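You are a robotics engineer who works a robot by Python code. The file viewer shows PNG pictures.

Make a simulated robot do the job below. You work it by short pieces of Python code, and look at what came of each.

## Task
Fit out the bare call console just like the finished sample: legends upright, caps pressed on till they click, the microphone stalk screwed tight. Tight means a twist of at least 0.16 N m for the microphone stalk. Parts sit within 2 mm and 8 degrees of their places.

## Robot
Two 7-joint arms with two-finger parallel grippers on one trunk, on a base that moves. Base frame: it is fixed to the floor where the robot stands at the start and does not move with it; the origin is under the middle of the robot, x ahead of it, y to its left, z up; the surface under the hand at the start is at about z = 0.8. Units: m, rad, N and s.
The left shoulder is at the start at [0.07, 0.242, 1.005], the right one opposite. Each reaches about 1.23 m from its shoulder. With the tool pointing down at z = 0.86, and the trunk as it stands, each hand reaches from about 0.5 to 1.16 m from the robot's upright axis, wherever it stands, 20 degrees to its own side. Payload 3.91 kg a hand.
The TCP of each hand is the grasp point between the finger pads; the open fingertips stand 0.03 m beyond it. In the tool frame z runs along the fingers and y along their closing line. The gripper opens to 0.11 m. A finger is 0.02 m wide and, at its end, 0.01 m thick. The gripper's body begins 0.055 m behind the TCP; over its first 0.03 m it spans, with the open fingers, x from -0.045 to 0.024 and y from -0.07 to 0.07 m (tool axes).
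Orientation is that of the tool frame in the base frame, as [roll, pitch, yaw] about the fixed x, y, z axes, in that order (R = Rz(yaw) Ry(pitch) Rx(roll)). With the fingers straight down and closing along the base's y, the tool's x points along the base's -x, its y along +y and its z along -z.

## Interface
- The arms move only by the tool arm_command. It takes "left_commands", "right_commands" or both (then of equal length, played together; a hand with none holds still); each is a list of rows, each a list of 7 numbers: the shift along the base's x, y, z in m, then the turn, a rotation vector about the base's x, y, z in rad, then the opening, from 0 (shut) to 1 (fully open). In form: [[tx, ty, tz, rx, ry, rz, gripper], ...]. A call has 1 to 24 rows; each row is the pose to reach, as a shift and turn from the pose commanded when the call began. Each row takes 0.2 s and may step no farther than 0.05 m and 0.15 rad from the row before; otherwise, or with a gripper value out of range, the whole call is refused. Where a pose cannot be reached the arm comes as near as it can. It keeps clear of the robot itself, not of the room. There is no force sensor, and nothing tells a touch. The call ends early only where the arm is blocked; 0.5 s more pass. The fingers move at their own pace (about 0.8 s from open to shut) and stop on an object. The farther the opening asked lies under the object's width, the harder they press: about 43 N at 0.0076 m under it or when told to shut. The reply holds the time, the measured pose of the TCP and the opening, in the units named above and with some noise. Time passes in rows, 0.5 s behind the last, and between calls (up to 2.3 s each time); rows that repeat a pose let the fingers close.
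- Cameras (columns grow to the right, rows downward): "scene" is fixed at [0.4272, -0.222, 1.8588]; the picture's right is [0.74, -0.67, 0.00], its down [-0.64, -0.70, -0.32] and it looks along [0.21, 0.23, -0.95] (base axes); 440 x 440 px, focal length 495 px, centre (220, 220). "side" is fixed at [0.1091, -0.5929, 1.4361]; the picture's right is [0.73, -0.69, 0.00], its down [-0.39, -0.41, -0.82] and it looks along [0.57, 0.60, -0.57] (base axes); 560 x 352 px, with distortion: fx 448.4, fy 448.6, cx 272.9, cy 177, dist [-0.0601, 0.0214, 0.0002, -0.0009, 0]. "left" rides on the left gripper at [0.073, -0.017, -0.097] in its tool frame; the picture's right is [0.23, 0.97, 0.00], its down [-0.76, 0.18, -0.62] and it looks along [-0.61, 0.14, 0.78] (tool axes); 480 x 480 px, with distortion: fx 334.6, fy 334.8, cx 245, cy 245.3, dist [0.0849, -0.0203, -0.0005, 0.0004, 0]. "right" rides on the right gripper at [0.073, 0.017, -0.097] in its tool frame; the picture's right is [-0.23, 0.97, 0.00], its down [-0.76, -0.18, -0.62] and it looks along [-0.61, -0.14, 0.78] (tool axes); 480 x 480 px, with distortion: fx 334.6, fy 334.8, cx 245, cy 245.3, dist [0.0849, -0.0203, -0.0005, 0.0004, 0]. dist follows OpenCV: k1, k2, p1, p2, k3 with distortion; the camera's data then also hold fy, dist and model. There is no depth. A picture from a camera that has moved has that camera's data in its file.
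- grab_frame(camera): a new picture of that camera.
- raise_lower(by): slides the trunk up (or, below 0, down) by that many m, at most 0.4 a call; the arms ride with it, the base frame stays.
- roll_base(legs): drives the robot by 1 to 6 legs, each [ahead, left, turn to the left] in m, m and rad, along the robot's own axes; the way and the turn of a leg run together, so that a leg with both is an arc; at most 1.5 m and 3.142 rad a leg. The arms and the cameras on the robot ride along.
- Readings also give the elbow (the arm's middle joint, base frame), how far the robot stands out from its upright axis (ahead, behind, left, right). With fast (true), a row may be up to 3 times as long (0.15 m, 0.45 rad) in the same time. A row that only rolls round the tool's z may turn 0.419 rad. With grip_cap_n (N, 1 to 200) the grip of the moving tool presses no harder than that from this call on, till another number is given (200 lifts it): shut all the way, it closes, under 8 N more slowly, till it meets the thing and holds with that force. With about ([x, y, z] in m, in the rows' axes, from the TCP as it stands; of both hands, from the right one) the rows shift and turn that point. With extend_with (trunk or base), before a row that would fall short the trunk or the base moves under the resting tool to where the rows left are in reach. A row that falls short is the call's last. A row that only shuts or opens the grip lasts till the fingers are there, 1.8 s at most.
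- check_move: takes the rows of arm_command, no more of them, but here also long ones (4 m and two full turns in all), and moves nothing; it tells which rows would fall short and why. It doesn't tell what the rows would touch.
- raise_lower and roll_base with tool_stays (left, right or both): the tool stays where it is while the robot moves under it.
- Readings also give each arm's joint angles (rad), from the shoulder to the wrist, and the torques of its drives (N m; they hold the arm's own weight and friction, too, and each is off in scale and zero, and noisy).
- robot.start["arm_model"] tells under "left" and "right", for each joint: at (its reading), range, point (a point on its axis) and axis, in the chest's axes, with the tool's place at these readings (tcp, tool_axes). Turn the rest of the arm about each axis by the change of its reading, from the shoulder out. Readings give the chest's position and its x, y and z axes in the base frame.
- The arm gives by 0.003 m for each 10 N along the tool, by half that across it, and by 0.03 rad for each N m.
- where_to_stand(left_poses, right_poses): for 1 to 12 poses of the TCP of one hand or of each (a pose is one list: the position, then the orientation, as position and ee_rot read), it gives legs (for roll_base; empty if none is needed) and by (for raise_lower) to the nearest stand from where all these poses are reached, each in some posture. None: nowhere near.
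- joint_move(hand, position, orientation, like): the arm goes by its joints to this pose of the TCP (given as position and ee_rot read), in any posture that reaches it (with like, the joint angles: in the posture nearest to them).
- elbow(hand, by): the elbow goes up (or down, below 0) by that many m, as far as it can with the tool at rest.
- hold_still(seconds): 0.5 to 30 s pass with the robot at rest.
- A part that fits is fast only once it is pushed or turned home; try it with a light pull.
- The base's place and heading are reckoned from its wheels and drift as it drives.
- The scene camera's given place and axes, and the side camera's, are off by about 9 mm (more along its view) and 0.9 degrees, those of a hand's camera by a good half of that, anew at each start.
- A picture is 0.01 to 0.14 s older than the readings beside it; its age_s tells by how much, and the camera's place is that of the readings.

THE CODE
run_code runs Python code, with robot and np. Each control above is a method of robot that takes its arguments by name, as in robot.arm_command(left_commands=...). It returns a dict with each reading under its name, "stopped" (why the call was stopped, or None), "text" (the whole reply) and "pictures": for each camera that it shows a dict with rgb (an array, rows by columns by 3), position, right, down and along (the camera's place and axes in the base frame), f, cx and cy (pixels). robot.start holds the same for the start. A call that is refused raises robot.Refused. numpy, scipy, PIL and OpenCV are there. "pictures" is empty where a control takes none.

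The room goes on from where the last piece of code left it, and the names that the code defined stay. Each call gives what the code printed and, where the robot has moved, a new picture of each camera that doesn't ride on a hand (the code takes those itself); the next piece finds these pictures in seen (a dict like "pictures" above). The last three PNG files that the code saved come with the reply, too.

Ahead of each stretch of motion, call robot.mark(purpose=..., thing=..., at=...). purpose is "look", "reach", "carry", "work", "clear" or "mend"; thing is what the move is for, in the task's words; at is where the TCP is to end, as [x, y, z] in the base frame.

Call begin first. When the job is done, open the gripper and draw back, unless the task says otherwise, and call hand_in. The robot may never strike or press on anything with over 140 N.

Request:
begin()

```text
The code runs in /workdir/runs/start0.
t: 0.0
left_position: [0.7589, 0.1482, 1.1011]
left_ee_rot: [3.14, -0.001, -3.14]
left_grip_width: 0.11
left_joint angles: [1.702, 0.635, -1.183, 1.695, -1.4, 2.012, -2.025]
left_joint torques: [53.59, -3.99, 16.69, -1.61, 0.49, -0.61, -0.76]
left_elbow: [0.5198, 0.5352, 1.0765]
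right_position: [0.5479, -0.3351, 1.0844]
right_ee_rot: [3.14, -0.001, 3.14]
right_grip_width: 0.1099
right_joint angles: [-0.157, 2.251, 0.468, 2.175, 2.26, -1.382, 0.757]
right_joint torques: [20.78, 34.5, 10.24, -10.26, 0.13, -0.27, -0.25]
right_elbow: [0.1585, -0.6514, 1.351]
trunk travel left (down, up): [-0.45, 0.49]
robot x, y, heading: [0.002, 0.0026, 0.004]
stands out: [0.82, 0.27, 0.629, 0.754]
chest position: [0.0084, -0.0021, 1.0044]
chest axes: [[1.0, 0.0, -0.0081], [0.0, 1.0, 0.0012], [0.0081, -0.0012, 1.0]]
at 0 s; pictures: scene, side
```

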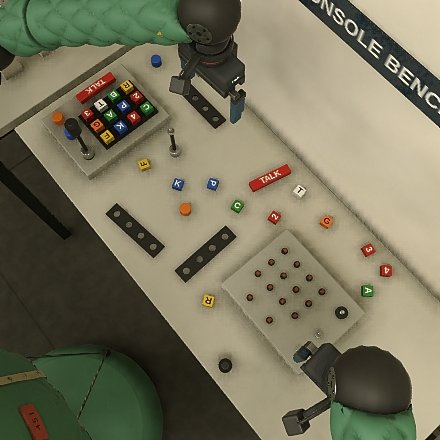

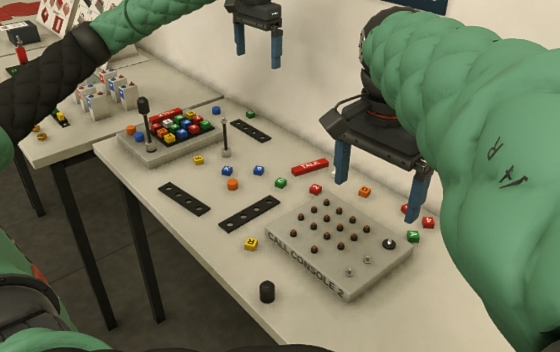

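```python
import cv2, json
from PIL import Image
print(robot.start.keys())
for k,v in robot.start.items():
    if k not in ('pictures','text'): print(k, v)
P={}
for c in ['scene','side','left','right']:
    r=robot.grab_frame(camera=c)
    p=r['pictures'][c]; P[c]=p
    print(c,{k:v for k,v in p.items() if k!='rgb'})
def save(name,img,s=1):
    if s!=1: img=cv2.resize(img,None,fx=s,fy=s,interpolation=cv2.INTER_CUBIC)
    Image.fromarray(img).save(name)
save('scene.png',P['scene']['rgb'],3)
save('left.png',P['left']['rgb'],2)
save('right.png',P['right']['rgb'],2)
```

```text
dict_keys(['stopped', 'text', 't', 'left_position', 'left_ee_rot', 'left_grip_width', 'left_joint angles', 'left_joint torques', 'left_elbow', 'right_position', 'right_ee_rot', 'right_grip_width', 'right_joint angles', 'right_joint torques', 'right_elbow', 'trunk travel left (down, up)', 'robot x, y, heading', 'stands out', 'chest position', 'chest axes', 'pictures', 'arm_model'])
stopped None
t 0.0
left_position [0.7589, 0.1482, 1.1011]
left_ee_rot [3.14, -0.001, -3.14]
left_grip_width 0.11
left_joint angles [1.702, 0.635, -1.183, 1.695, -1.4, 2.012, -2.025]
left_joint torques [53.59, -3.99, 16.69, -1.61, 0.49, -0.61, -0.76]
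left_elbow [0.5198, 0.5352, 1.0765]
right_position [0.5479, -0.3351, 1.0844]
right_ee_rot [3.14, -0.001, 3.14]
right_grip_width 0.1099
right_joint angles [-0.157, 2.251, 0.468, 2.175, 2.26, -1.382, 0.757]
right_joint torques [20.78, 34.5, 10.24, -10.26, 0.13, -0.27, -0.25]
right_elbow [0.1585, -0.6514, 1.351]
trunk travel left (down, up) [-0.45, 0.49]
robot x, y, heading [0.002, 0.0026, 0.004]
stands out [0.82, 0.27, 0.629, 0.754]
chest position [0.0084, -0.0021, 1.0044]
chest axes [[1.0, 0.0, -0.0081], [0.0, 1.0, 0.0012], [0.0081, -0.0012, 1.0]]
arm_model {'left': {'at': [1.70135, 0.63547, -1.18281, 1.69471, -1.40045, 2.01219, -2.02423], 'range': [[-1.15192, 2.96706], [-0.40143, 2.56563], [-2.56563, 2.56563], [0.03491, 2.51327], [-2.86234, 2.86234], [-2.00713, 2.00713], [-3.00197, 3.00197]], 'point': [[0.0619, 0.1571, 0.001], [0.0619, 0.2437, 0.0009], [0.1912, 0.34, 0.0189], [0.5112, 0.5372, 0.0775], [0.605, 0.4259, 0.153], [0.7372, 0.1502, 0.3005], [0.7381, 0.1501, 0.2455]], 'axis': [[0.0, -1.0, 0.0012], [-0.1382, 0.0012, 0.9904], [-0.797, -0.5937, -0.1105], [0.3504, -0.3055, -0.8854], [-0.3896, 0.8121, -0.4344], [0.8988, 0.4381, 0.0131], [-0.0153, 0.0014, 0.9999]], 'slides': [False, False, False, False, False, False, False], 'tcp': [0.7401, 0.1499, 0.1105], 'tool_axes': [[-0.9999, 0.0, -0.0153], [0.0, 1.0, -0.0014], [0.0153, -0.0014, -0.9999]]}, 'right': {'at': [-0.15621, 2.25095, 0.4674, 2.17538, 2.25985, -1.38195, 0.75712], 'range': [[-1.15192, 2.96706], [-0.40143, 2.56563], [-2.56563, 2.56563], [0.03491, 2.51327], [-2.86234, 2.86234], [-2.00713, 2.00713], [-3.00197, 3.00197]], 'point': [[0.0619, -0.1547, 0.0014], [0.0619, -0.2413, 0.0015], [0.0769, -0.3673, 0.1026], [0.1468, -0.6508, 0.3464], [0.2837, -0.5608, 0.3415], [0.5269, -0.3317, 0.2812], [0.5277, -0.3317, 0.2262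]], 'axis': [[0.0, -1.0, 0.0012], [-0.989, 0.0002, 0.1477], [0.0929, -0.7767, 0.623], [-0.3431, 0.5624, 0.7523], [0.7162, 0.6748, -0.1778], [0.6872, -0.7264, 0.0113], [0.0152, -0.0012, -0.9999]], 'slides': [False, False, False, False, False, False, False], 'tcp': [0.5297, -0.3319, 0.0912], 'tool_axes': [[-0.9999, -0.0007, -0.0152], [-0.0007, 1.0, -0.0012], [0.0152, -0.0012, -0.9999]]}}
scene {'position': array([ 0.4272, -0.222 ,  1.8588]), 'right': array([ 0.7383, -0.6745,  0.    ]), 'down': array([-0.6396, -0.7001, -0.3174]), 'along': array([ 0.2141,  0.2344, -0.9483]), 'f': 495.0, 'cx': 220.0, 'cy': 220.0, 'age_s': 0.059}
side {'position': array([ 0.1091, -0.5929,  1.4361]), 'right': array([ 0.7255, -0.6882,  0.    ]), 'down': array([-0.3893, -0.4104, -0.8247]), 'along': array([ 0.5676,  0.5983, -0.5656]), 'f': 448.4, 'cx': 272.9, 'cy': 177.0, 'fy': 448.6, 'dist': array([-0.0601,  0.0214,  0.0002, -0.0009,  0.    ]), 'model': 'radial', 'age_s': 0.054}
left {'position': array([0.6854, 0.1306, 1.1992]), 'right': array([-0.2256,  0.9742, -0.001 ]), 'down': array([0.7627, 0.1772, 0.6221]), 'along': array([ 0.6062,  0.1396, -0.783 ]), 'f': 334.6, 'cx': 245.0, 'cy': 245.3, 'fy': 334.8, 'dist': array([ 0.0849, -0.0203, -0.0005,  0.0004,  0.    ]), 'model': 'radial', 'age_s': 0.022}
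right {'position': array([ 0.473 , -0.3183,  1.1833]), 'right': array([0.227 , 0.9739, 0.0024]), 'down': array([ 0.7619, -0.1791,  0.6225]), 'along': array([ 0.6067, -0.1395, -0.7826]), 'f': 334.6, 'cx': 245.0, 'cy': 245.3, 'fy': 334.8, 'dist': array([ 0.0849, -0.0203, -0.0005,  0.0004,  0.    ]), 'model': 'radial', 'age_s': 0.046}
at 0 s; pictures: scene.png, left.png, right.png
```

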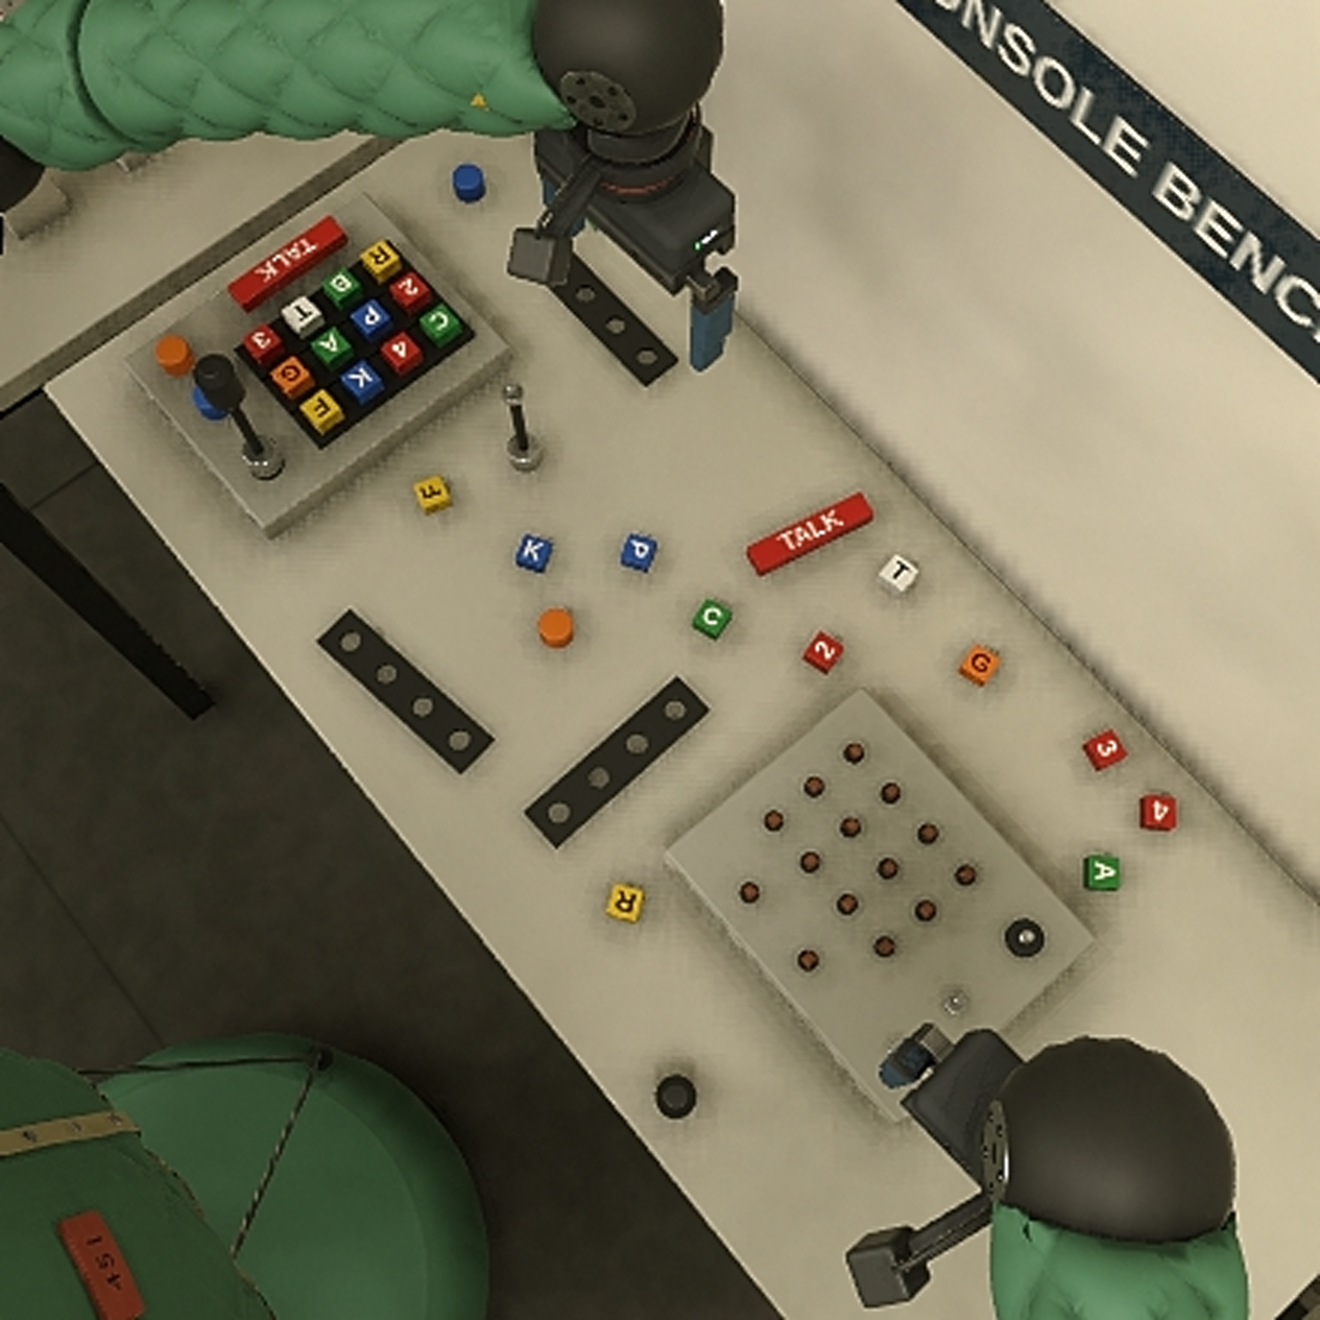

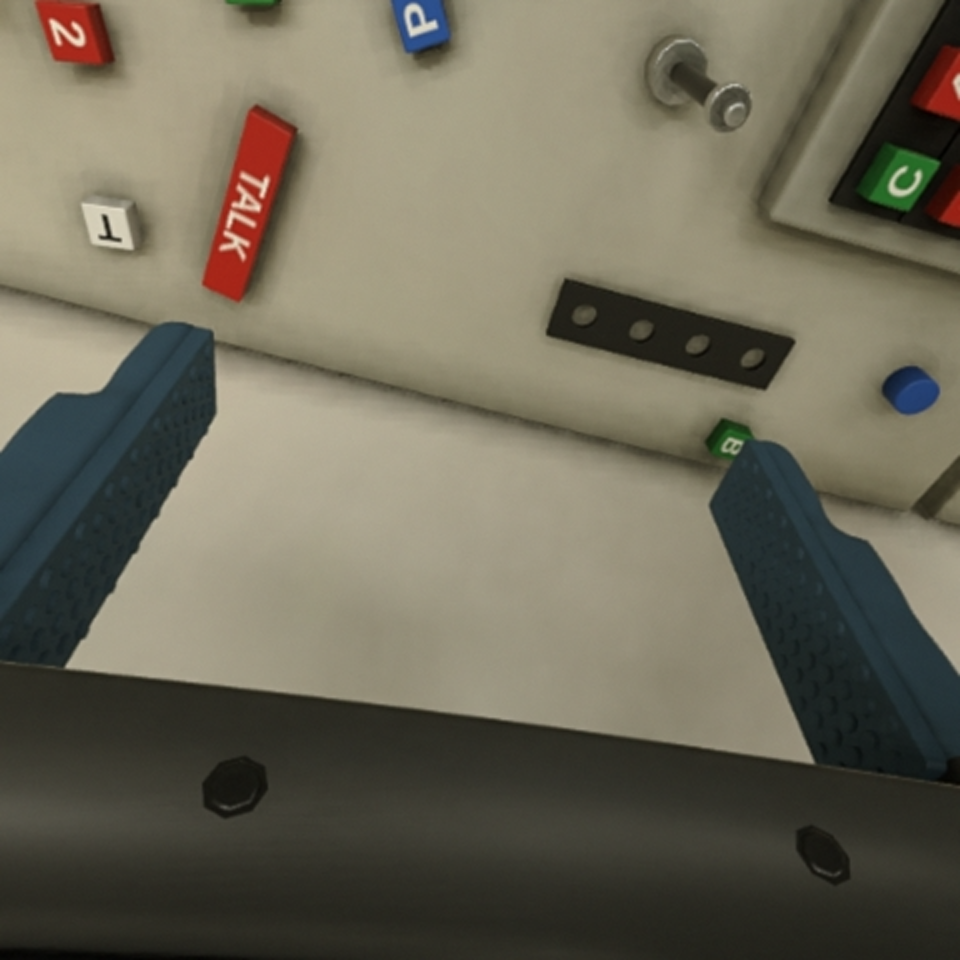

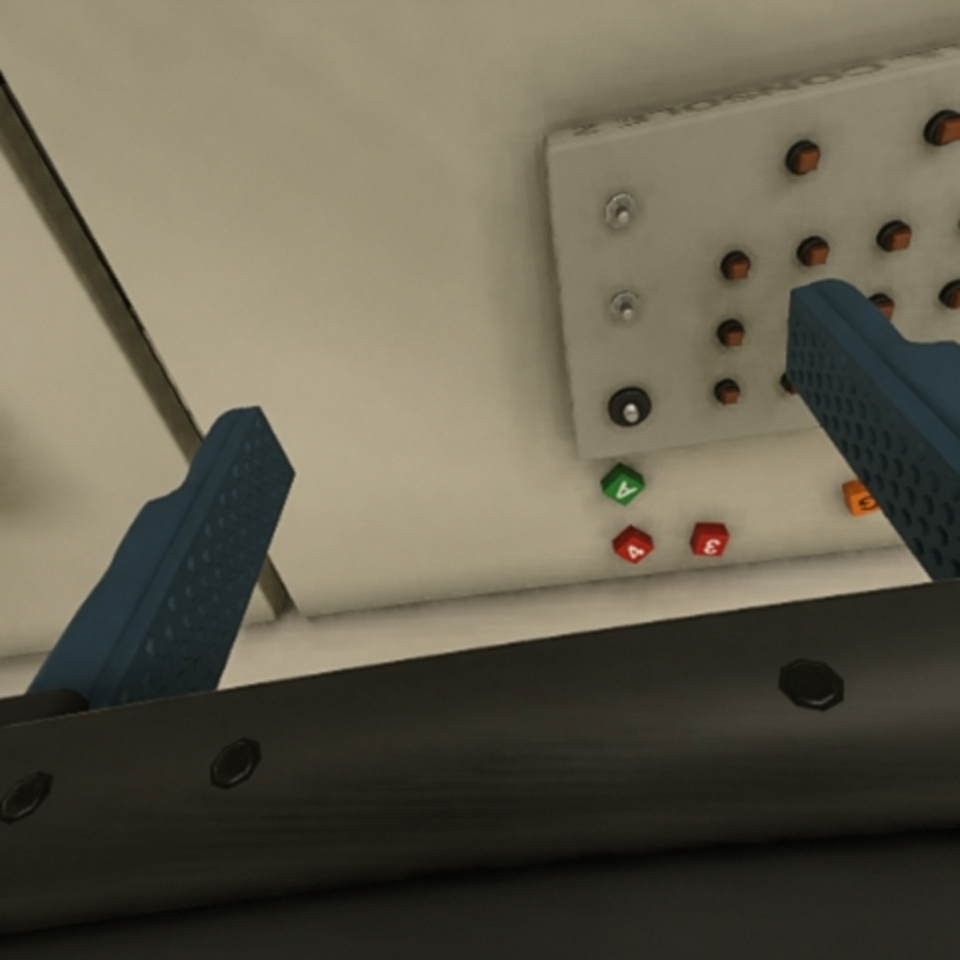

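```python
def avg(c,n=6):
    ims=[];ps=[]
    for i in range(n):
        p=robot.grab_frame(camera=c)['pictures'][c]; ims.append(p['rgb'].astype(np.float32)); ps.append(p)
    q=dict(ps[-1])
    for k in ['position','right','down','along']:
        q[k]=np.mean([p[k] for p in ps],axis=0)
    q['rgb']=np.clip(np.mean(ims,axis=0)+.5,0,255).astype(np.uint8)
    return q
P0={c:avg(c,10) for c in ['scene','side','left','right']}
def crop(name,p,x0,y0,x1,y1,s,gam=1.0):
    im=p['rgb'][y0:y1,x0:x1]
    if gam!=1: im=(255*(im/255.)**gam).astype(np.uint8)
    im=cv2.resize(im,None,fx=s,fy=s,interpolation=cv2.INTER_LANCZOS4)
    Image.fromarray(im).save(name)
crop('a.png',P0['scene'],30,45,200,190,7,0.7)
crop('b.png',P0['side'],100,80,280,200,7,0.7)
crop('c.png',P0['side'],230,150,450,320,6,0.8)
import time
```

```text
at 0 s; pictures: a.png, b.png, c.png
```

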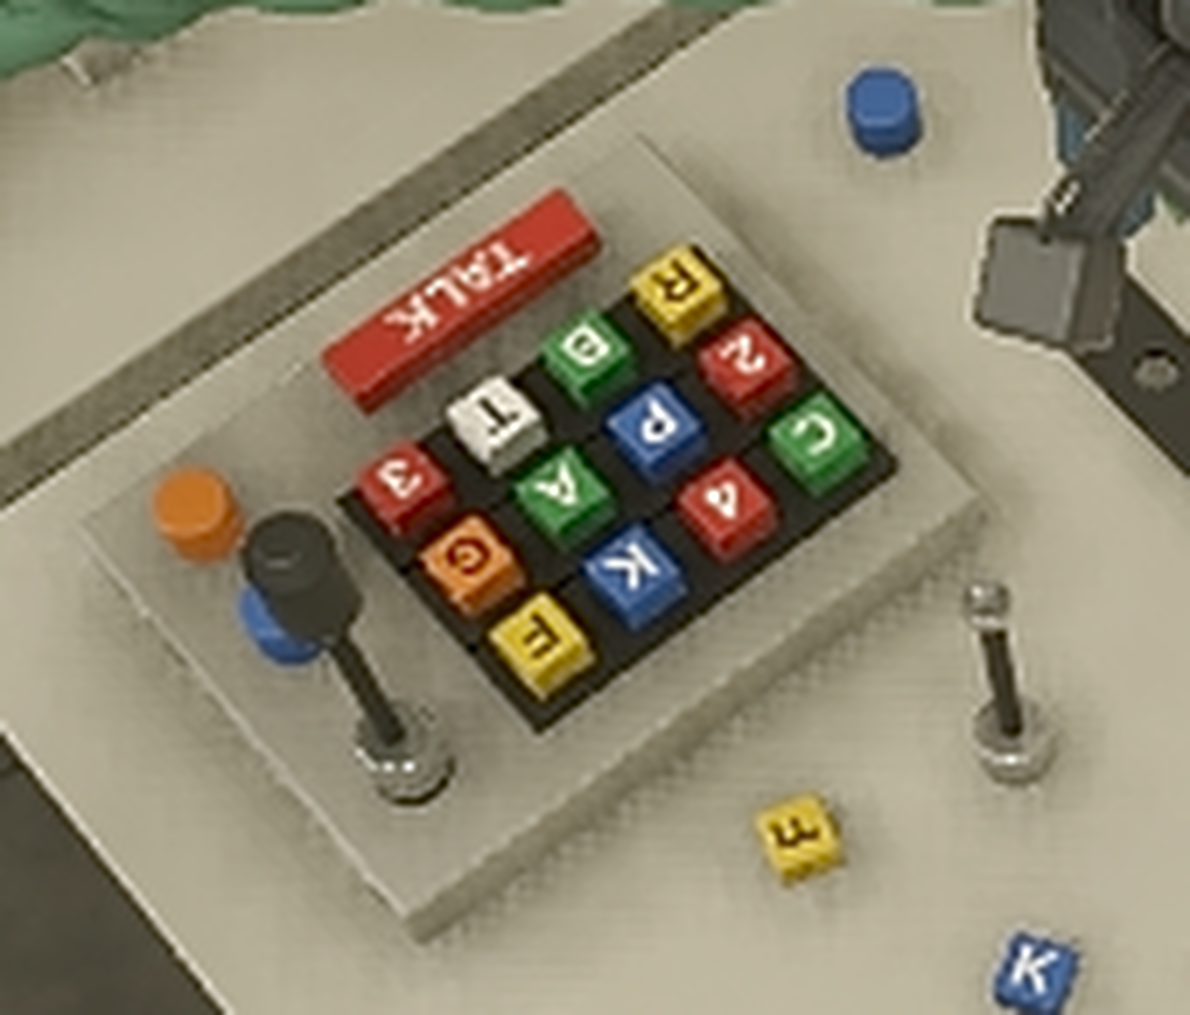

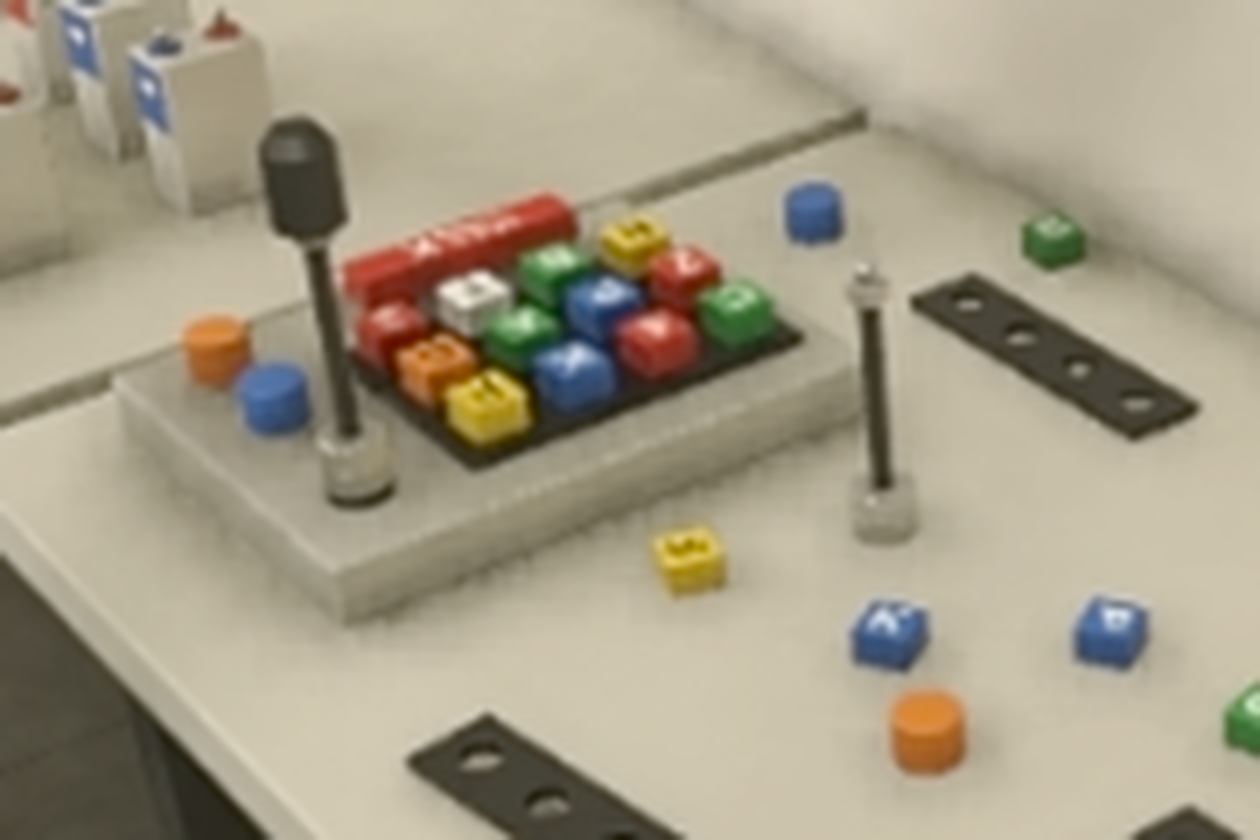

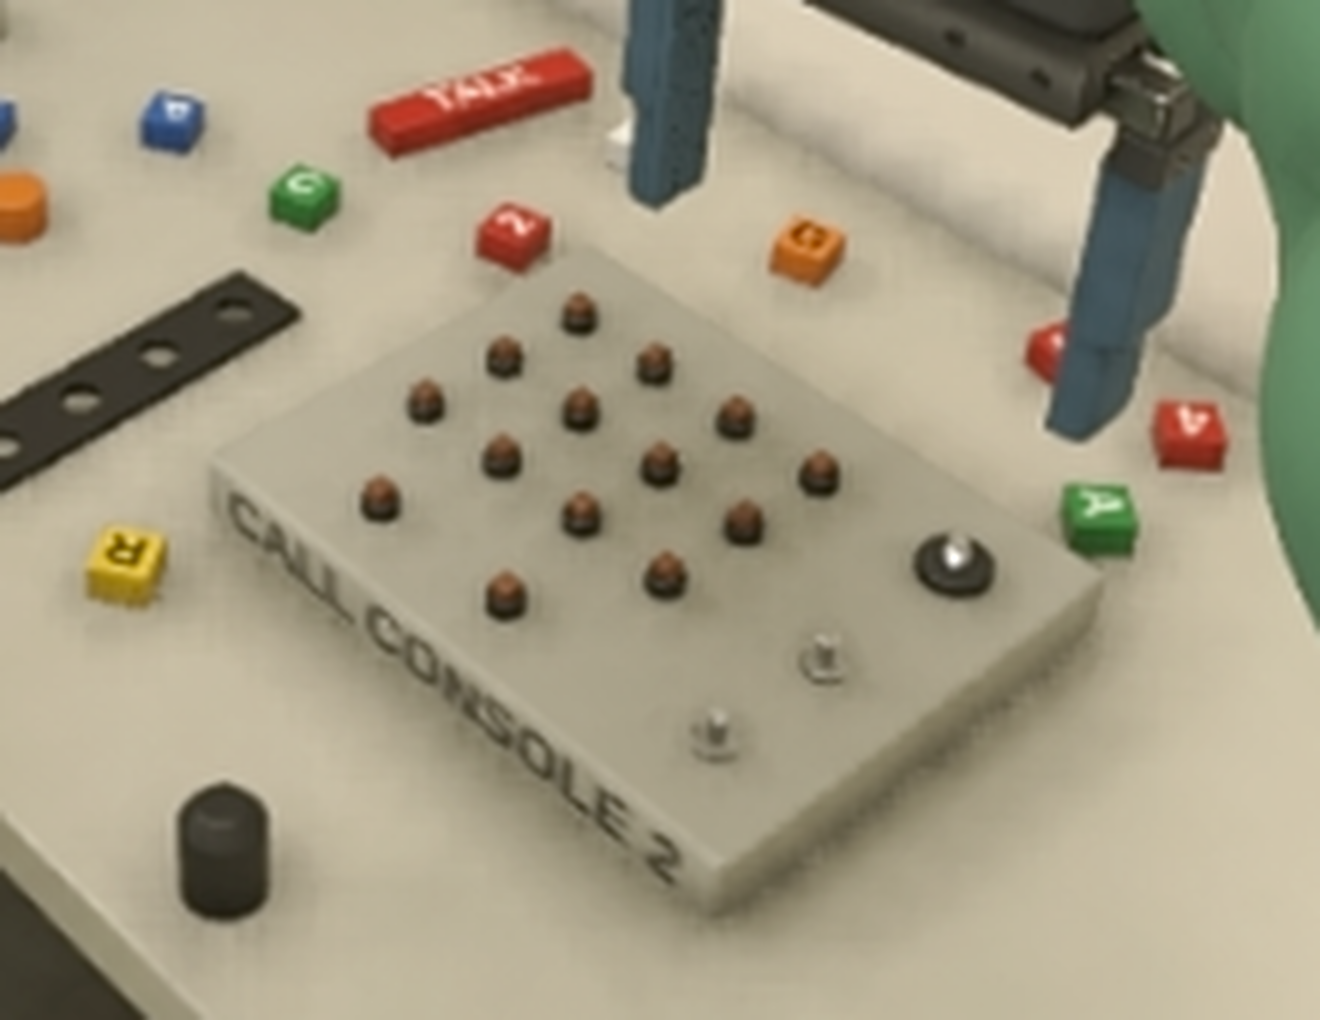

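```python
from scipy.spatial.transform import Rotation as Rot
from scipy.optimize import least_squares
def camR(p):
    M=np.array([p['right'],p['down'],p['along']],float).T
    U,_,Vt=np.linalg.svd(M); return U@Vt
def Kd(p):
    K=np.array([[p['f'],0,p['cx']],[0,p.get('fy',p['f']),p['cy']],[0,0,1.]])
    return K,np.array(p.get('dist',np.zeros(5)),float)
def proj(p,X):
    X=np.asarray(X,float); sh=X.shape[:-1]; X=X.reshape(-1,3)
    Xc=(X-p['position'])@camR(p); K,d=Kd(p)
    x=Xc[:,0]/Xc[:,2]; y=Xc[:,1]/Xc[:,2]; r2=x*x+y*y
    rad=1+d[0]*r2+d[1]*r2**2+d[4]*r2**3
    xd=x*rad+2*d[2]*x*y+d[3]*(r2+2*x*x); yd=y*rad+d[2]*(r2+2*y*y)+2*d[3]*x*y
    return np.stack([K[0,0]*xd+K[0,2],K[1,1]*yd+K[1,2]],-1).reshape(sh+(2,))
def ray(p,uv):
    K,d=Kd(p); uv=np.asarray(uv,float).reshape(-1,1,2)
    n=cv2.undistortPointsIter(uv,K,d,None,None,(3,50,1e-10)).reshape(-1,2)
    v=np.c_[n,np.ones(len(n))]@camR(p).T
    return v/np.linalg.norm(v,axis=1,keepdims=True)
def onz(p,uv,z):
    v=ray(p,uv); t=(z-p['position'][2])/v[:,2]
    X=p['position']+v*t[:,None]
    return X[0] if np.ndim(uv)==1 else X
def tri(obs):
    A=np.zeros((3,3));b=np.zeros(3)
    for p,uv in obs:
        v=ray(p,uv)[0]; M=np.eye(3)-np.outer(v,v); A+=M; b+=M@p['position']
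    X=np.linalg.solve(A,b)
    return X,[np.round(proj(p,X)-uv,1) for p,uv in obs]
def ortho(p,cx,cy,z,hx,hy,res,grid=None,gam=1.0):
    # up = +x, right = -y
    xs=cx+hx-np.arange(int(2*hx/res))*res; ys=cy+hy-np.arange(int(2*hy/res))*res
    X,Y=np.meshgrid(xs,ys,indexing='ij')
    uv=proj(p,np.stack([X,Y,np.full_like(X,z)],-1)).astype(np.float32)
    im=cv2.remap(p['rgb'],uv[...,0],uv[...,1],cv2.INTER_CUBIC)
    if gam!=1: im=(255*(im/255.)**gam).astype(np.uint8)
    if grid:
        for x in np.arange(np.ceil((cx-hx)/grid),np.floor((cx+hx)/grid)+1)*grid:
            r=int(round((cx+hx-x)/res)); cv2.line(im,(0,r),(12,r),(255,0,255),1); cv2.putText(im,'%.3f'%x,(14,r+4),0,0.4,(255,0,255),1)
        for y in np.arange(np.ceil((cy-hy)/grid),np.floor((cy+hy)/grid)+1)*grid:
            c=int(round((cy+hy-y)/res)); cv2.line(im,(c,0),(c,12),(255,0,255),1); cv2.putText(im,'%.3f'%y,(c-20,24),0,0.4,(255,0,255),1)
    return im
save('a.png',ortho(P0['scene'],0.66,0.07,0.8,0.3,0.55,0.0007,0.05))
save('b.png',ortho(P0['side'],0.66,0.07,0.8,0.3,0.55,0.0007,0.05))
save('c.png',P0['side']['rgb'],3)
```

```text
at 0 s; pictures: a.png, b.png, c.png
```

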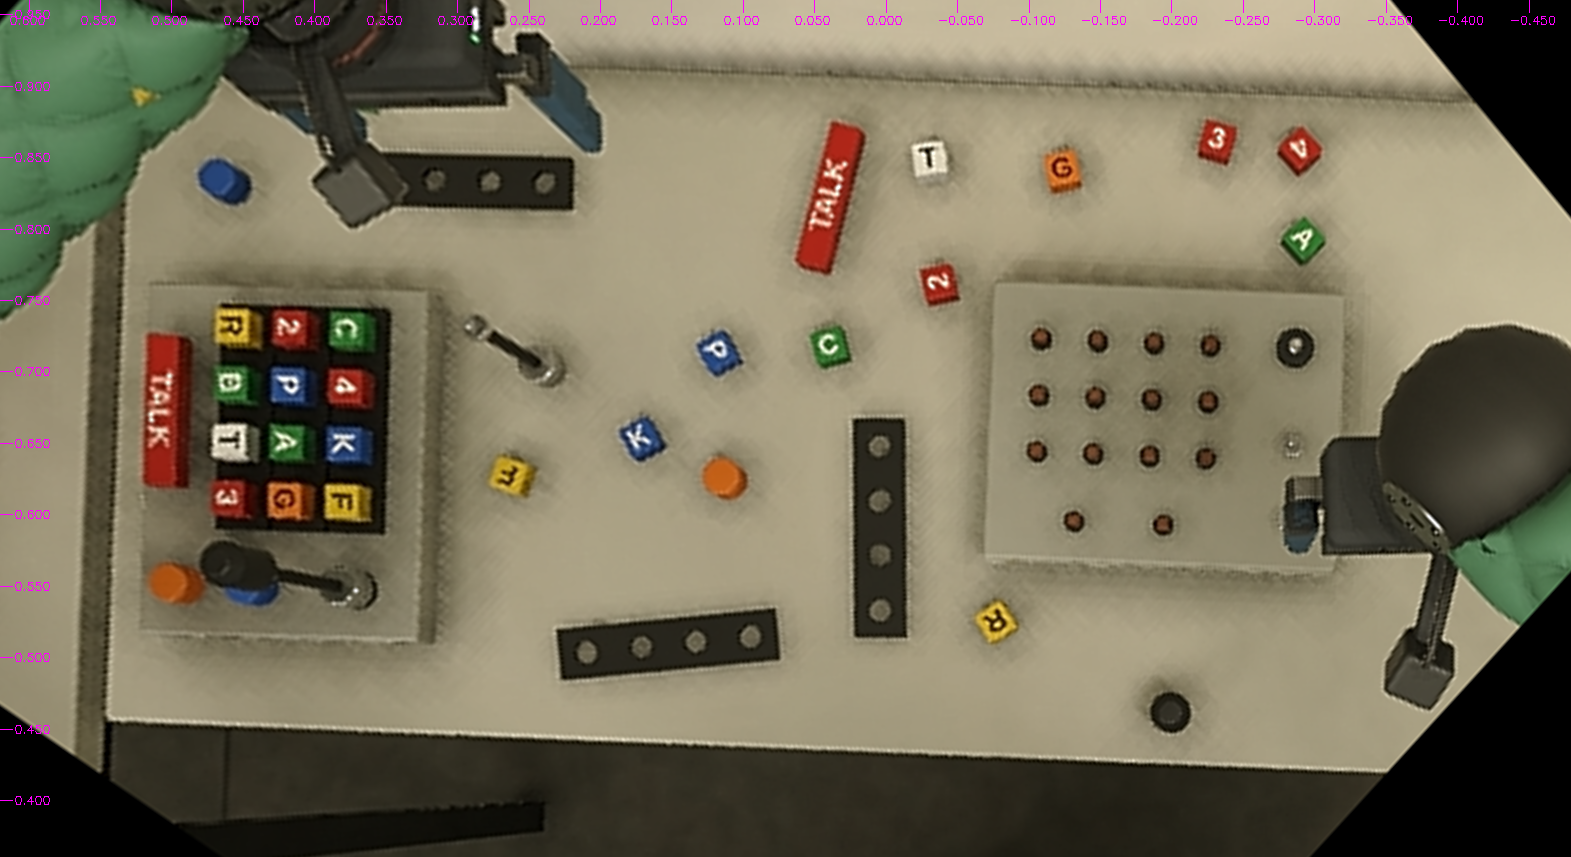

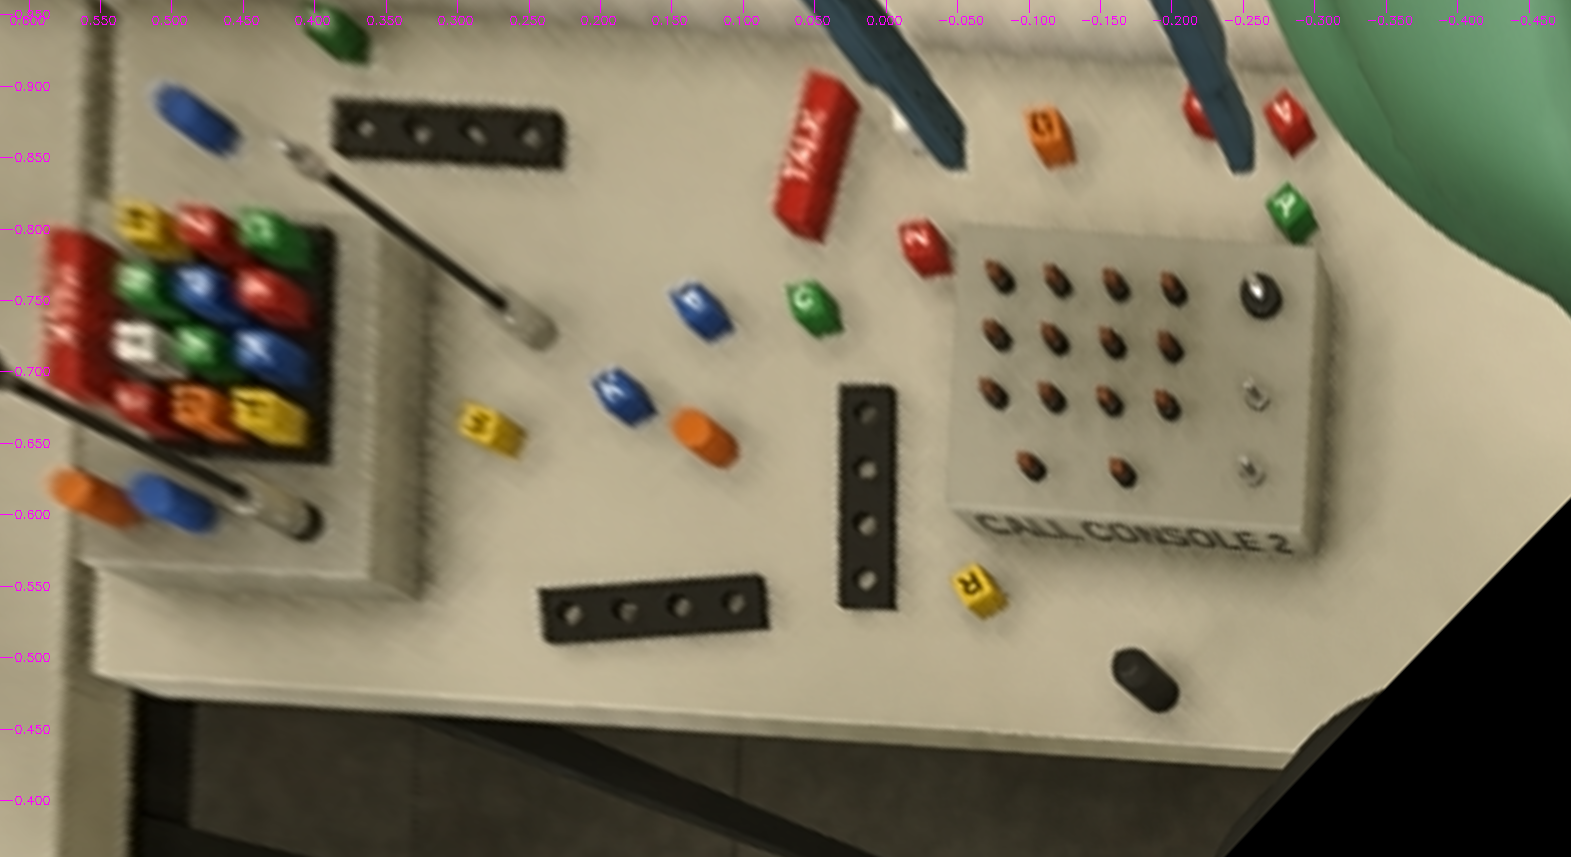

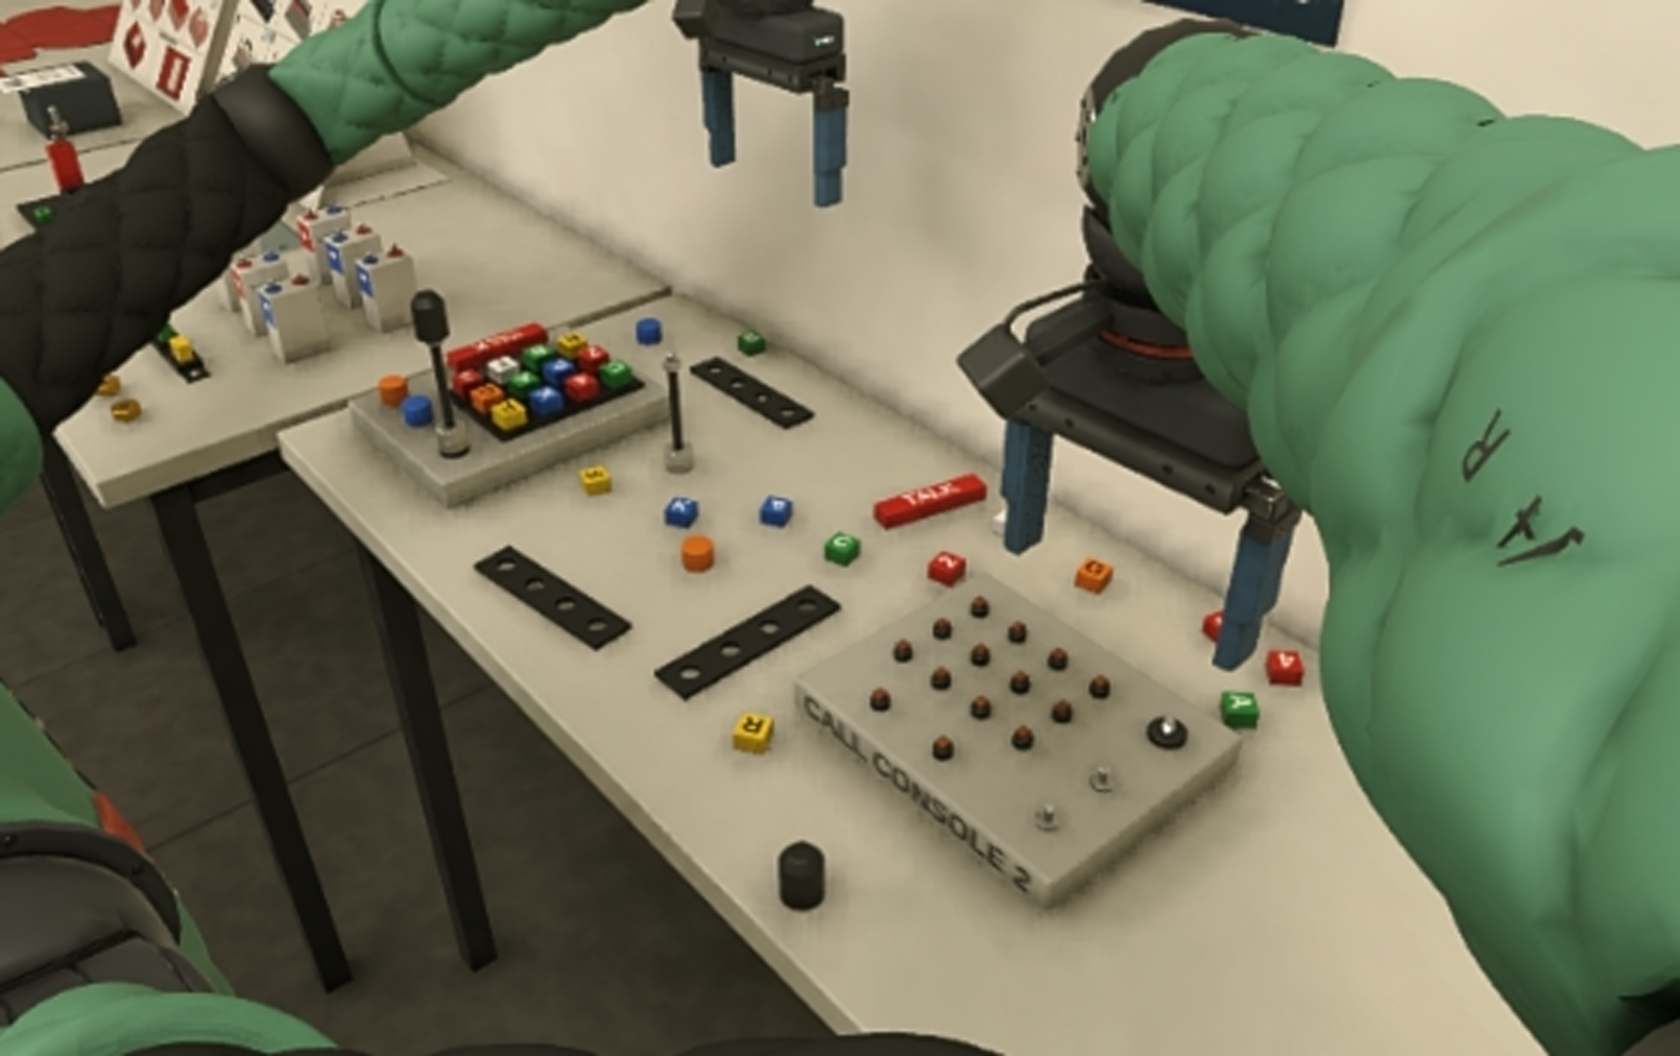

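```python
def cropg(name,p,x0,y0,x1,y1,s,gam=1.0,step=10,pts=None,lines=None,ret=False):
    rgb=p['rgb'] if isinstance(p,dict) else p
    M=np.array([[s,0,-x0*s],[0,s,-y0*s]],float)   # pixel centre (x0,y0) -> (0,0)
    im=cv2.warpAffine(rgb,M,(int((x1-x0)*s),int((y1-y0)*s)),flags=cv2.INTER_CUBIC)
    if gam!=1: im=(255*(im/255.)**gam).astype(np.uint8)
    if step:
        for x in range(int(np.ceil(x0/step))*step,int(x1),step):
            c=int((x-x0)*s); cv2.line(im,(c,0),(c,8),(255,0,255),1); cv2.putText(im,str(x),(c-12,20),0,0.38,(255,0,255),1)
        for y in range(int(np.ceil(y0/step))*step,int(y1),step):
            r=int((y-y0)*s); cv2.line(im,(0,r),(8,r),(255,0,255),1); cv2.putText(im,str(y),(10,r+4),0,0.38,(255,0,255),1)
    if pts is not None:
        for u in np.reshape(pts,(-1,2)):
            c=(int(round((u[0]-x0)*s)),int(round((u[1]-y0)*s))); cv2.drawMarker(im,c,(0,255,255),cv2.MARKER_CROSS,7,1)
    if lines is not None:
        for L in lines:
            col=(0,255,255)
            if isinstance(L,tuple): L,col=L
            q=np.round((np.asarray(L)-[x0,y0])*s*16).astype(np.int32)
            cv2.polylines(im,[q],False,col,1,cv2.LINE_AA,4)
    if ret: return im
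    Image.fromarray(im).save(name)
cropg('a.png',P0['left'],0,0,480,300,3,0.8,20)
cropg('b.png',P0['right'],250,20,480,320,5,0.8,10)
cropg('c.png',P0['scene'],200,150,410,390,6,0.9,10)
rs=[robot.grab_frame(camera='scene') for i in range(20)]
for k in ['left_position','left_ee_rot','right_position','right_ee_rot','left_grip_width','left_joint angles','left_joint torques','t']:
    if k in rs[0]: print(k,np.mean([r[k] for r in rs],0).round(5),np.std([r[k] for r in rs],0).round(5))
print(rs[0]['text'])
```

```text
taken
at 0 s; pictures: a.png, b.png, c.png
```

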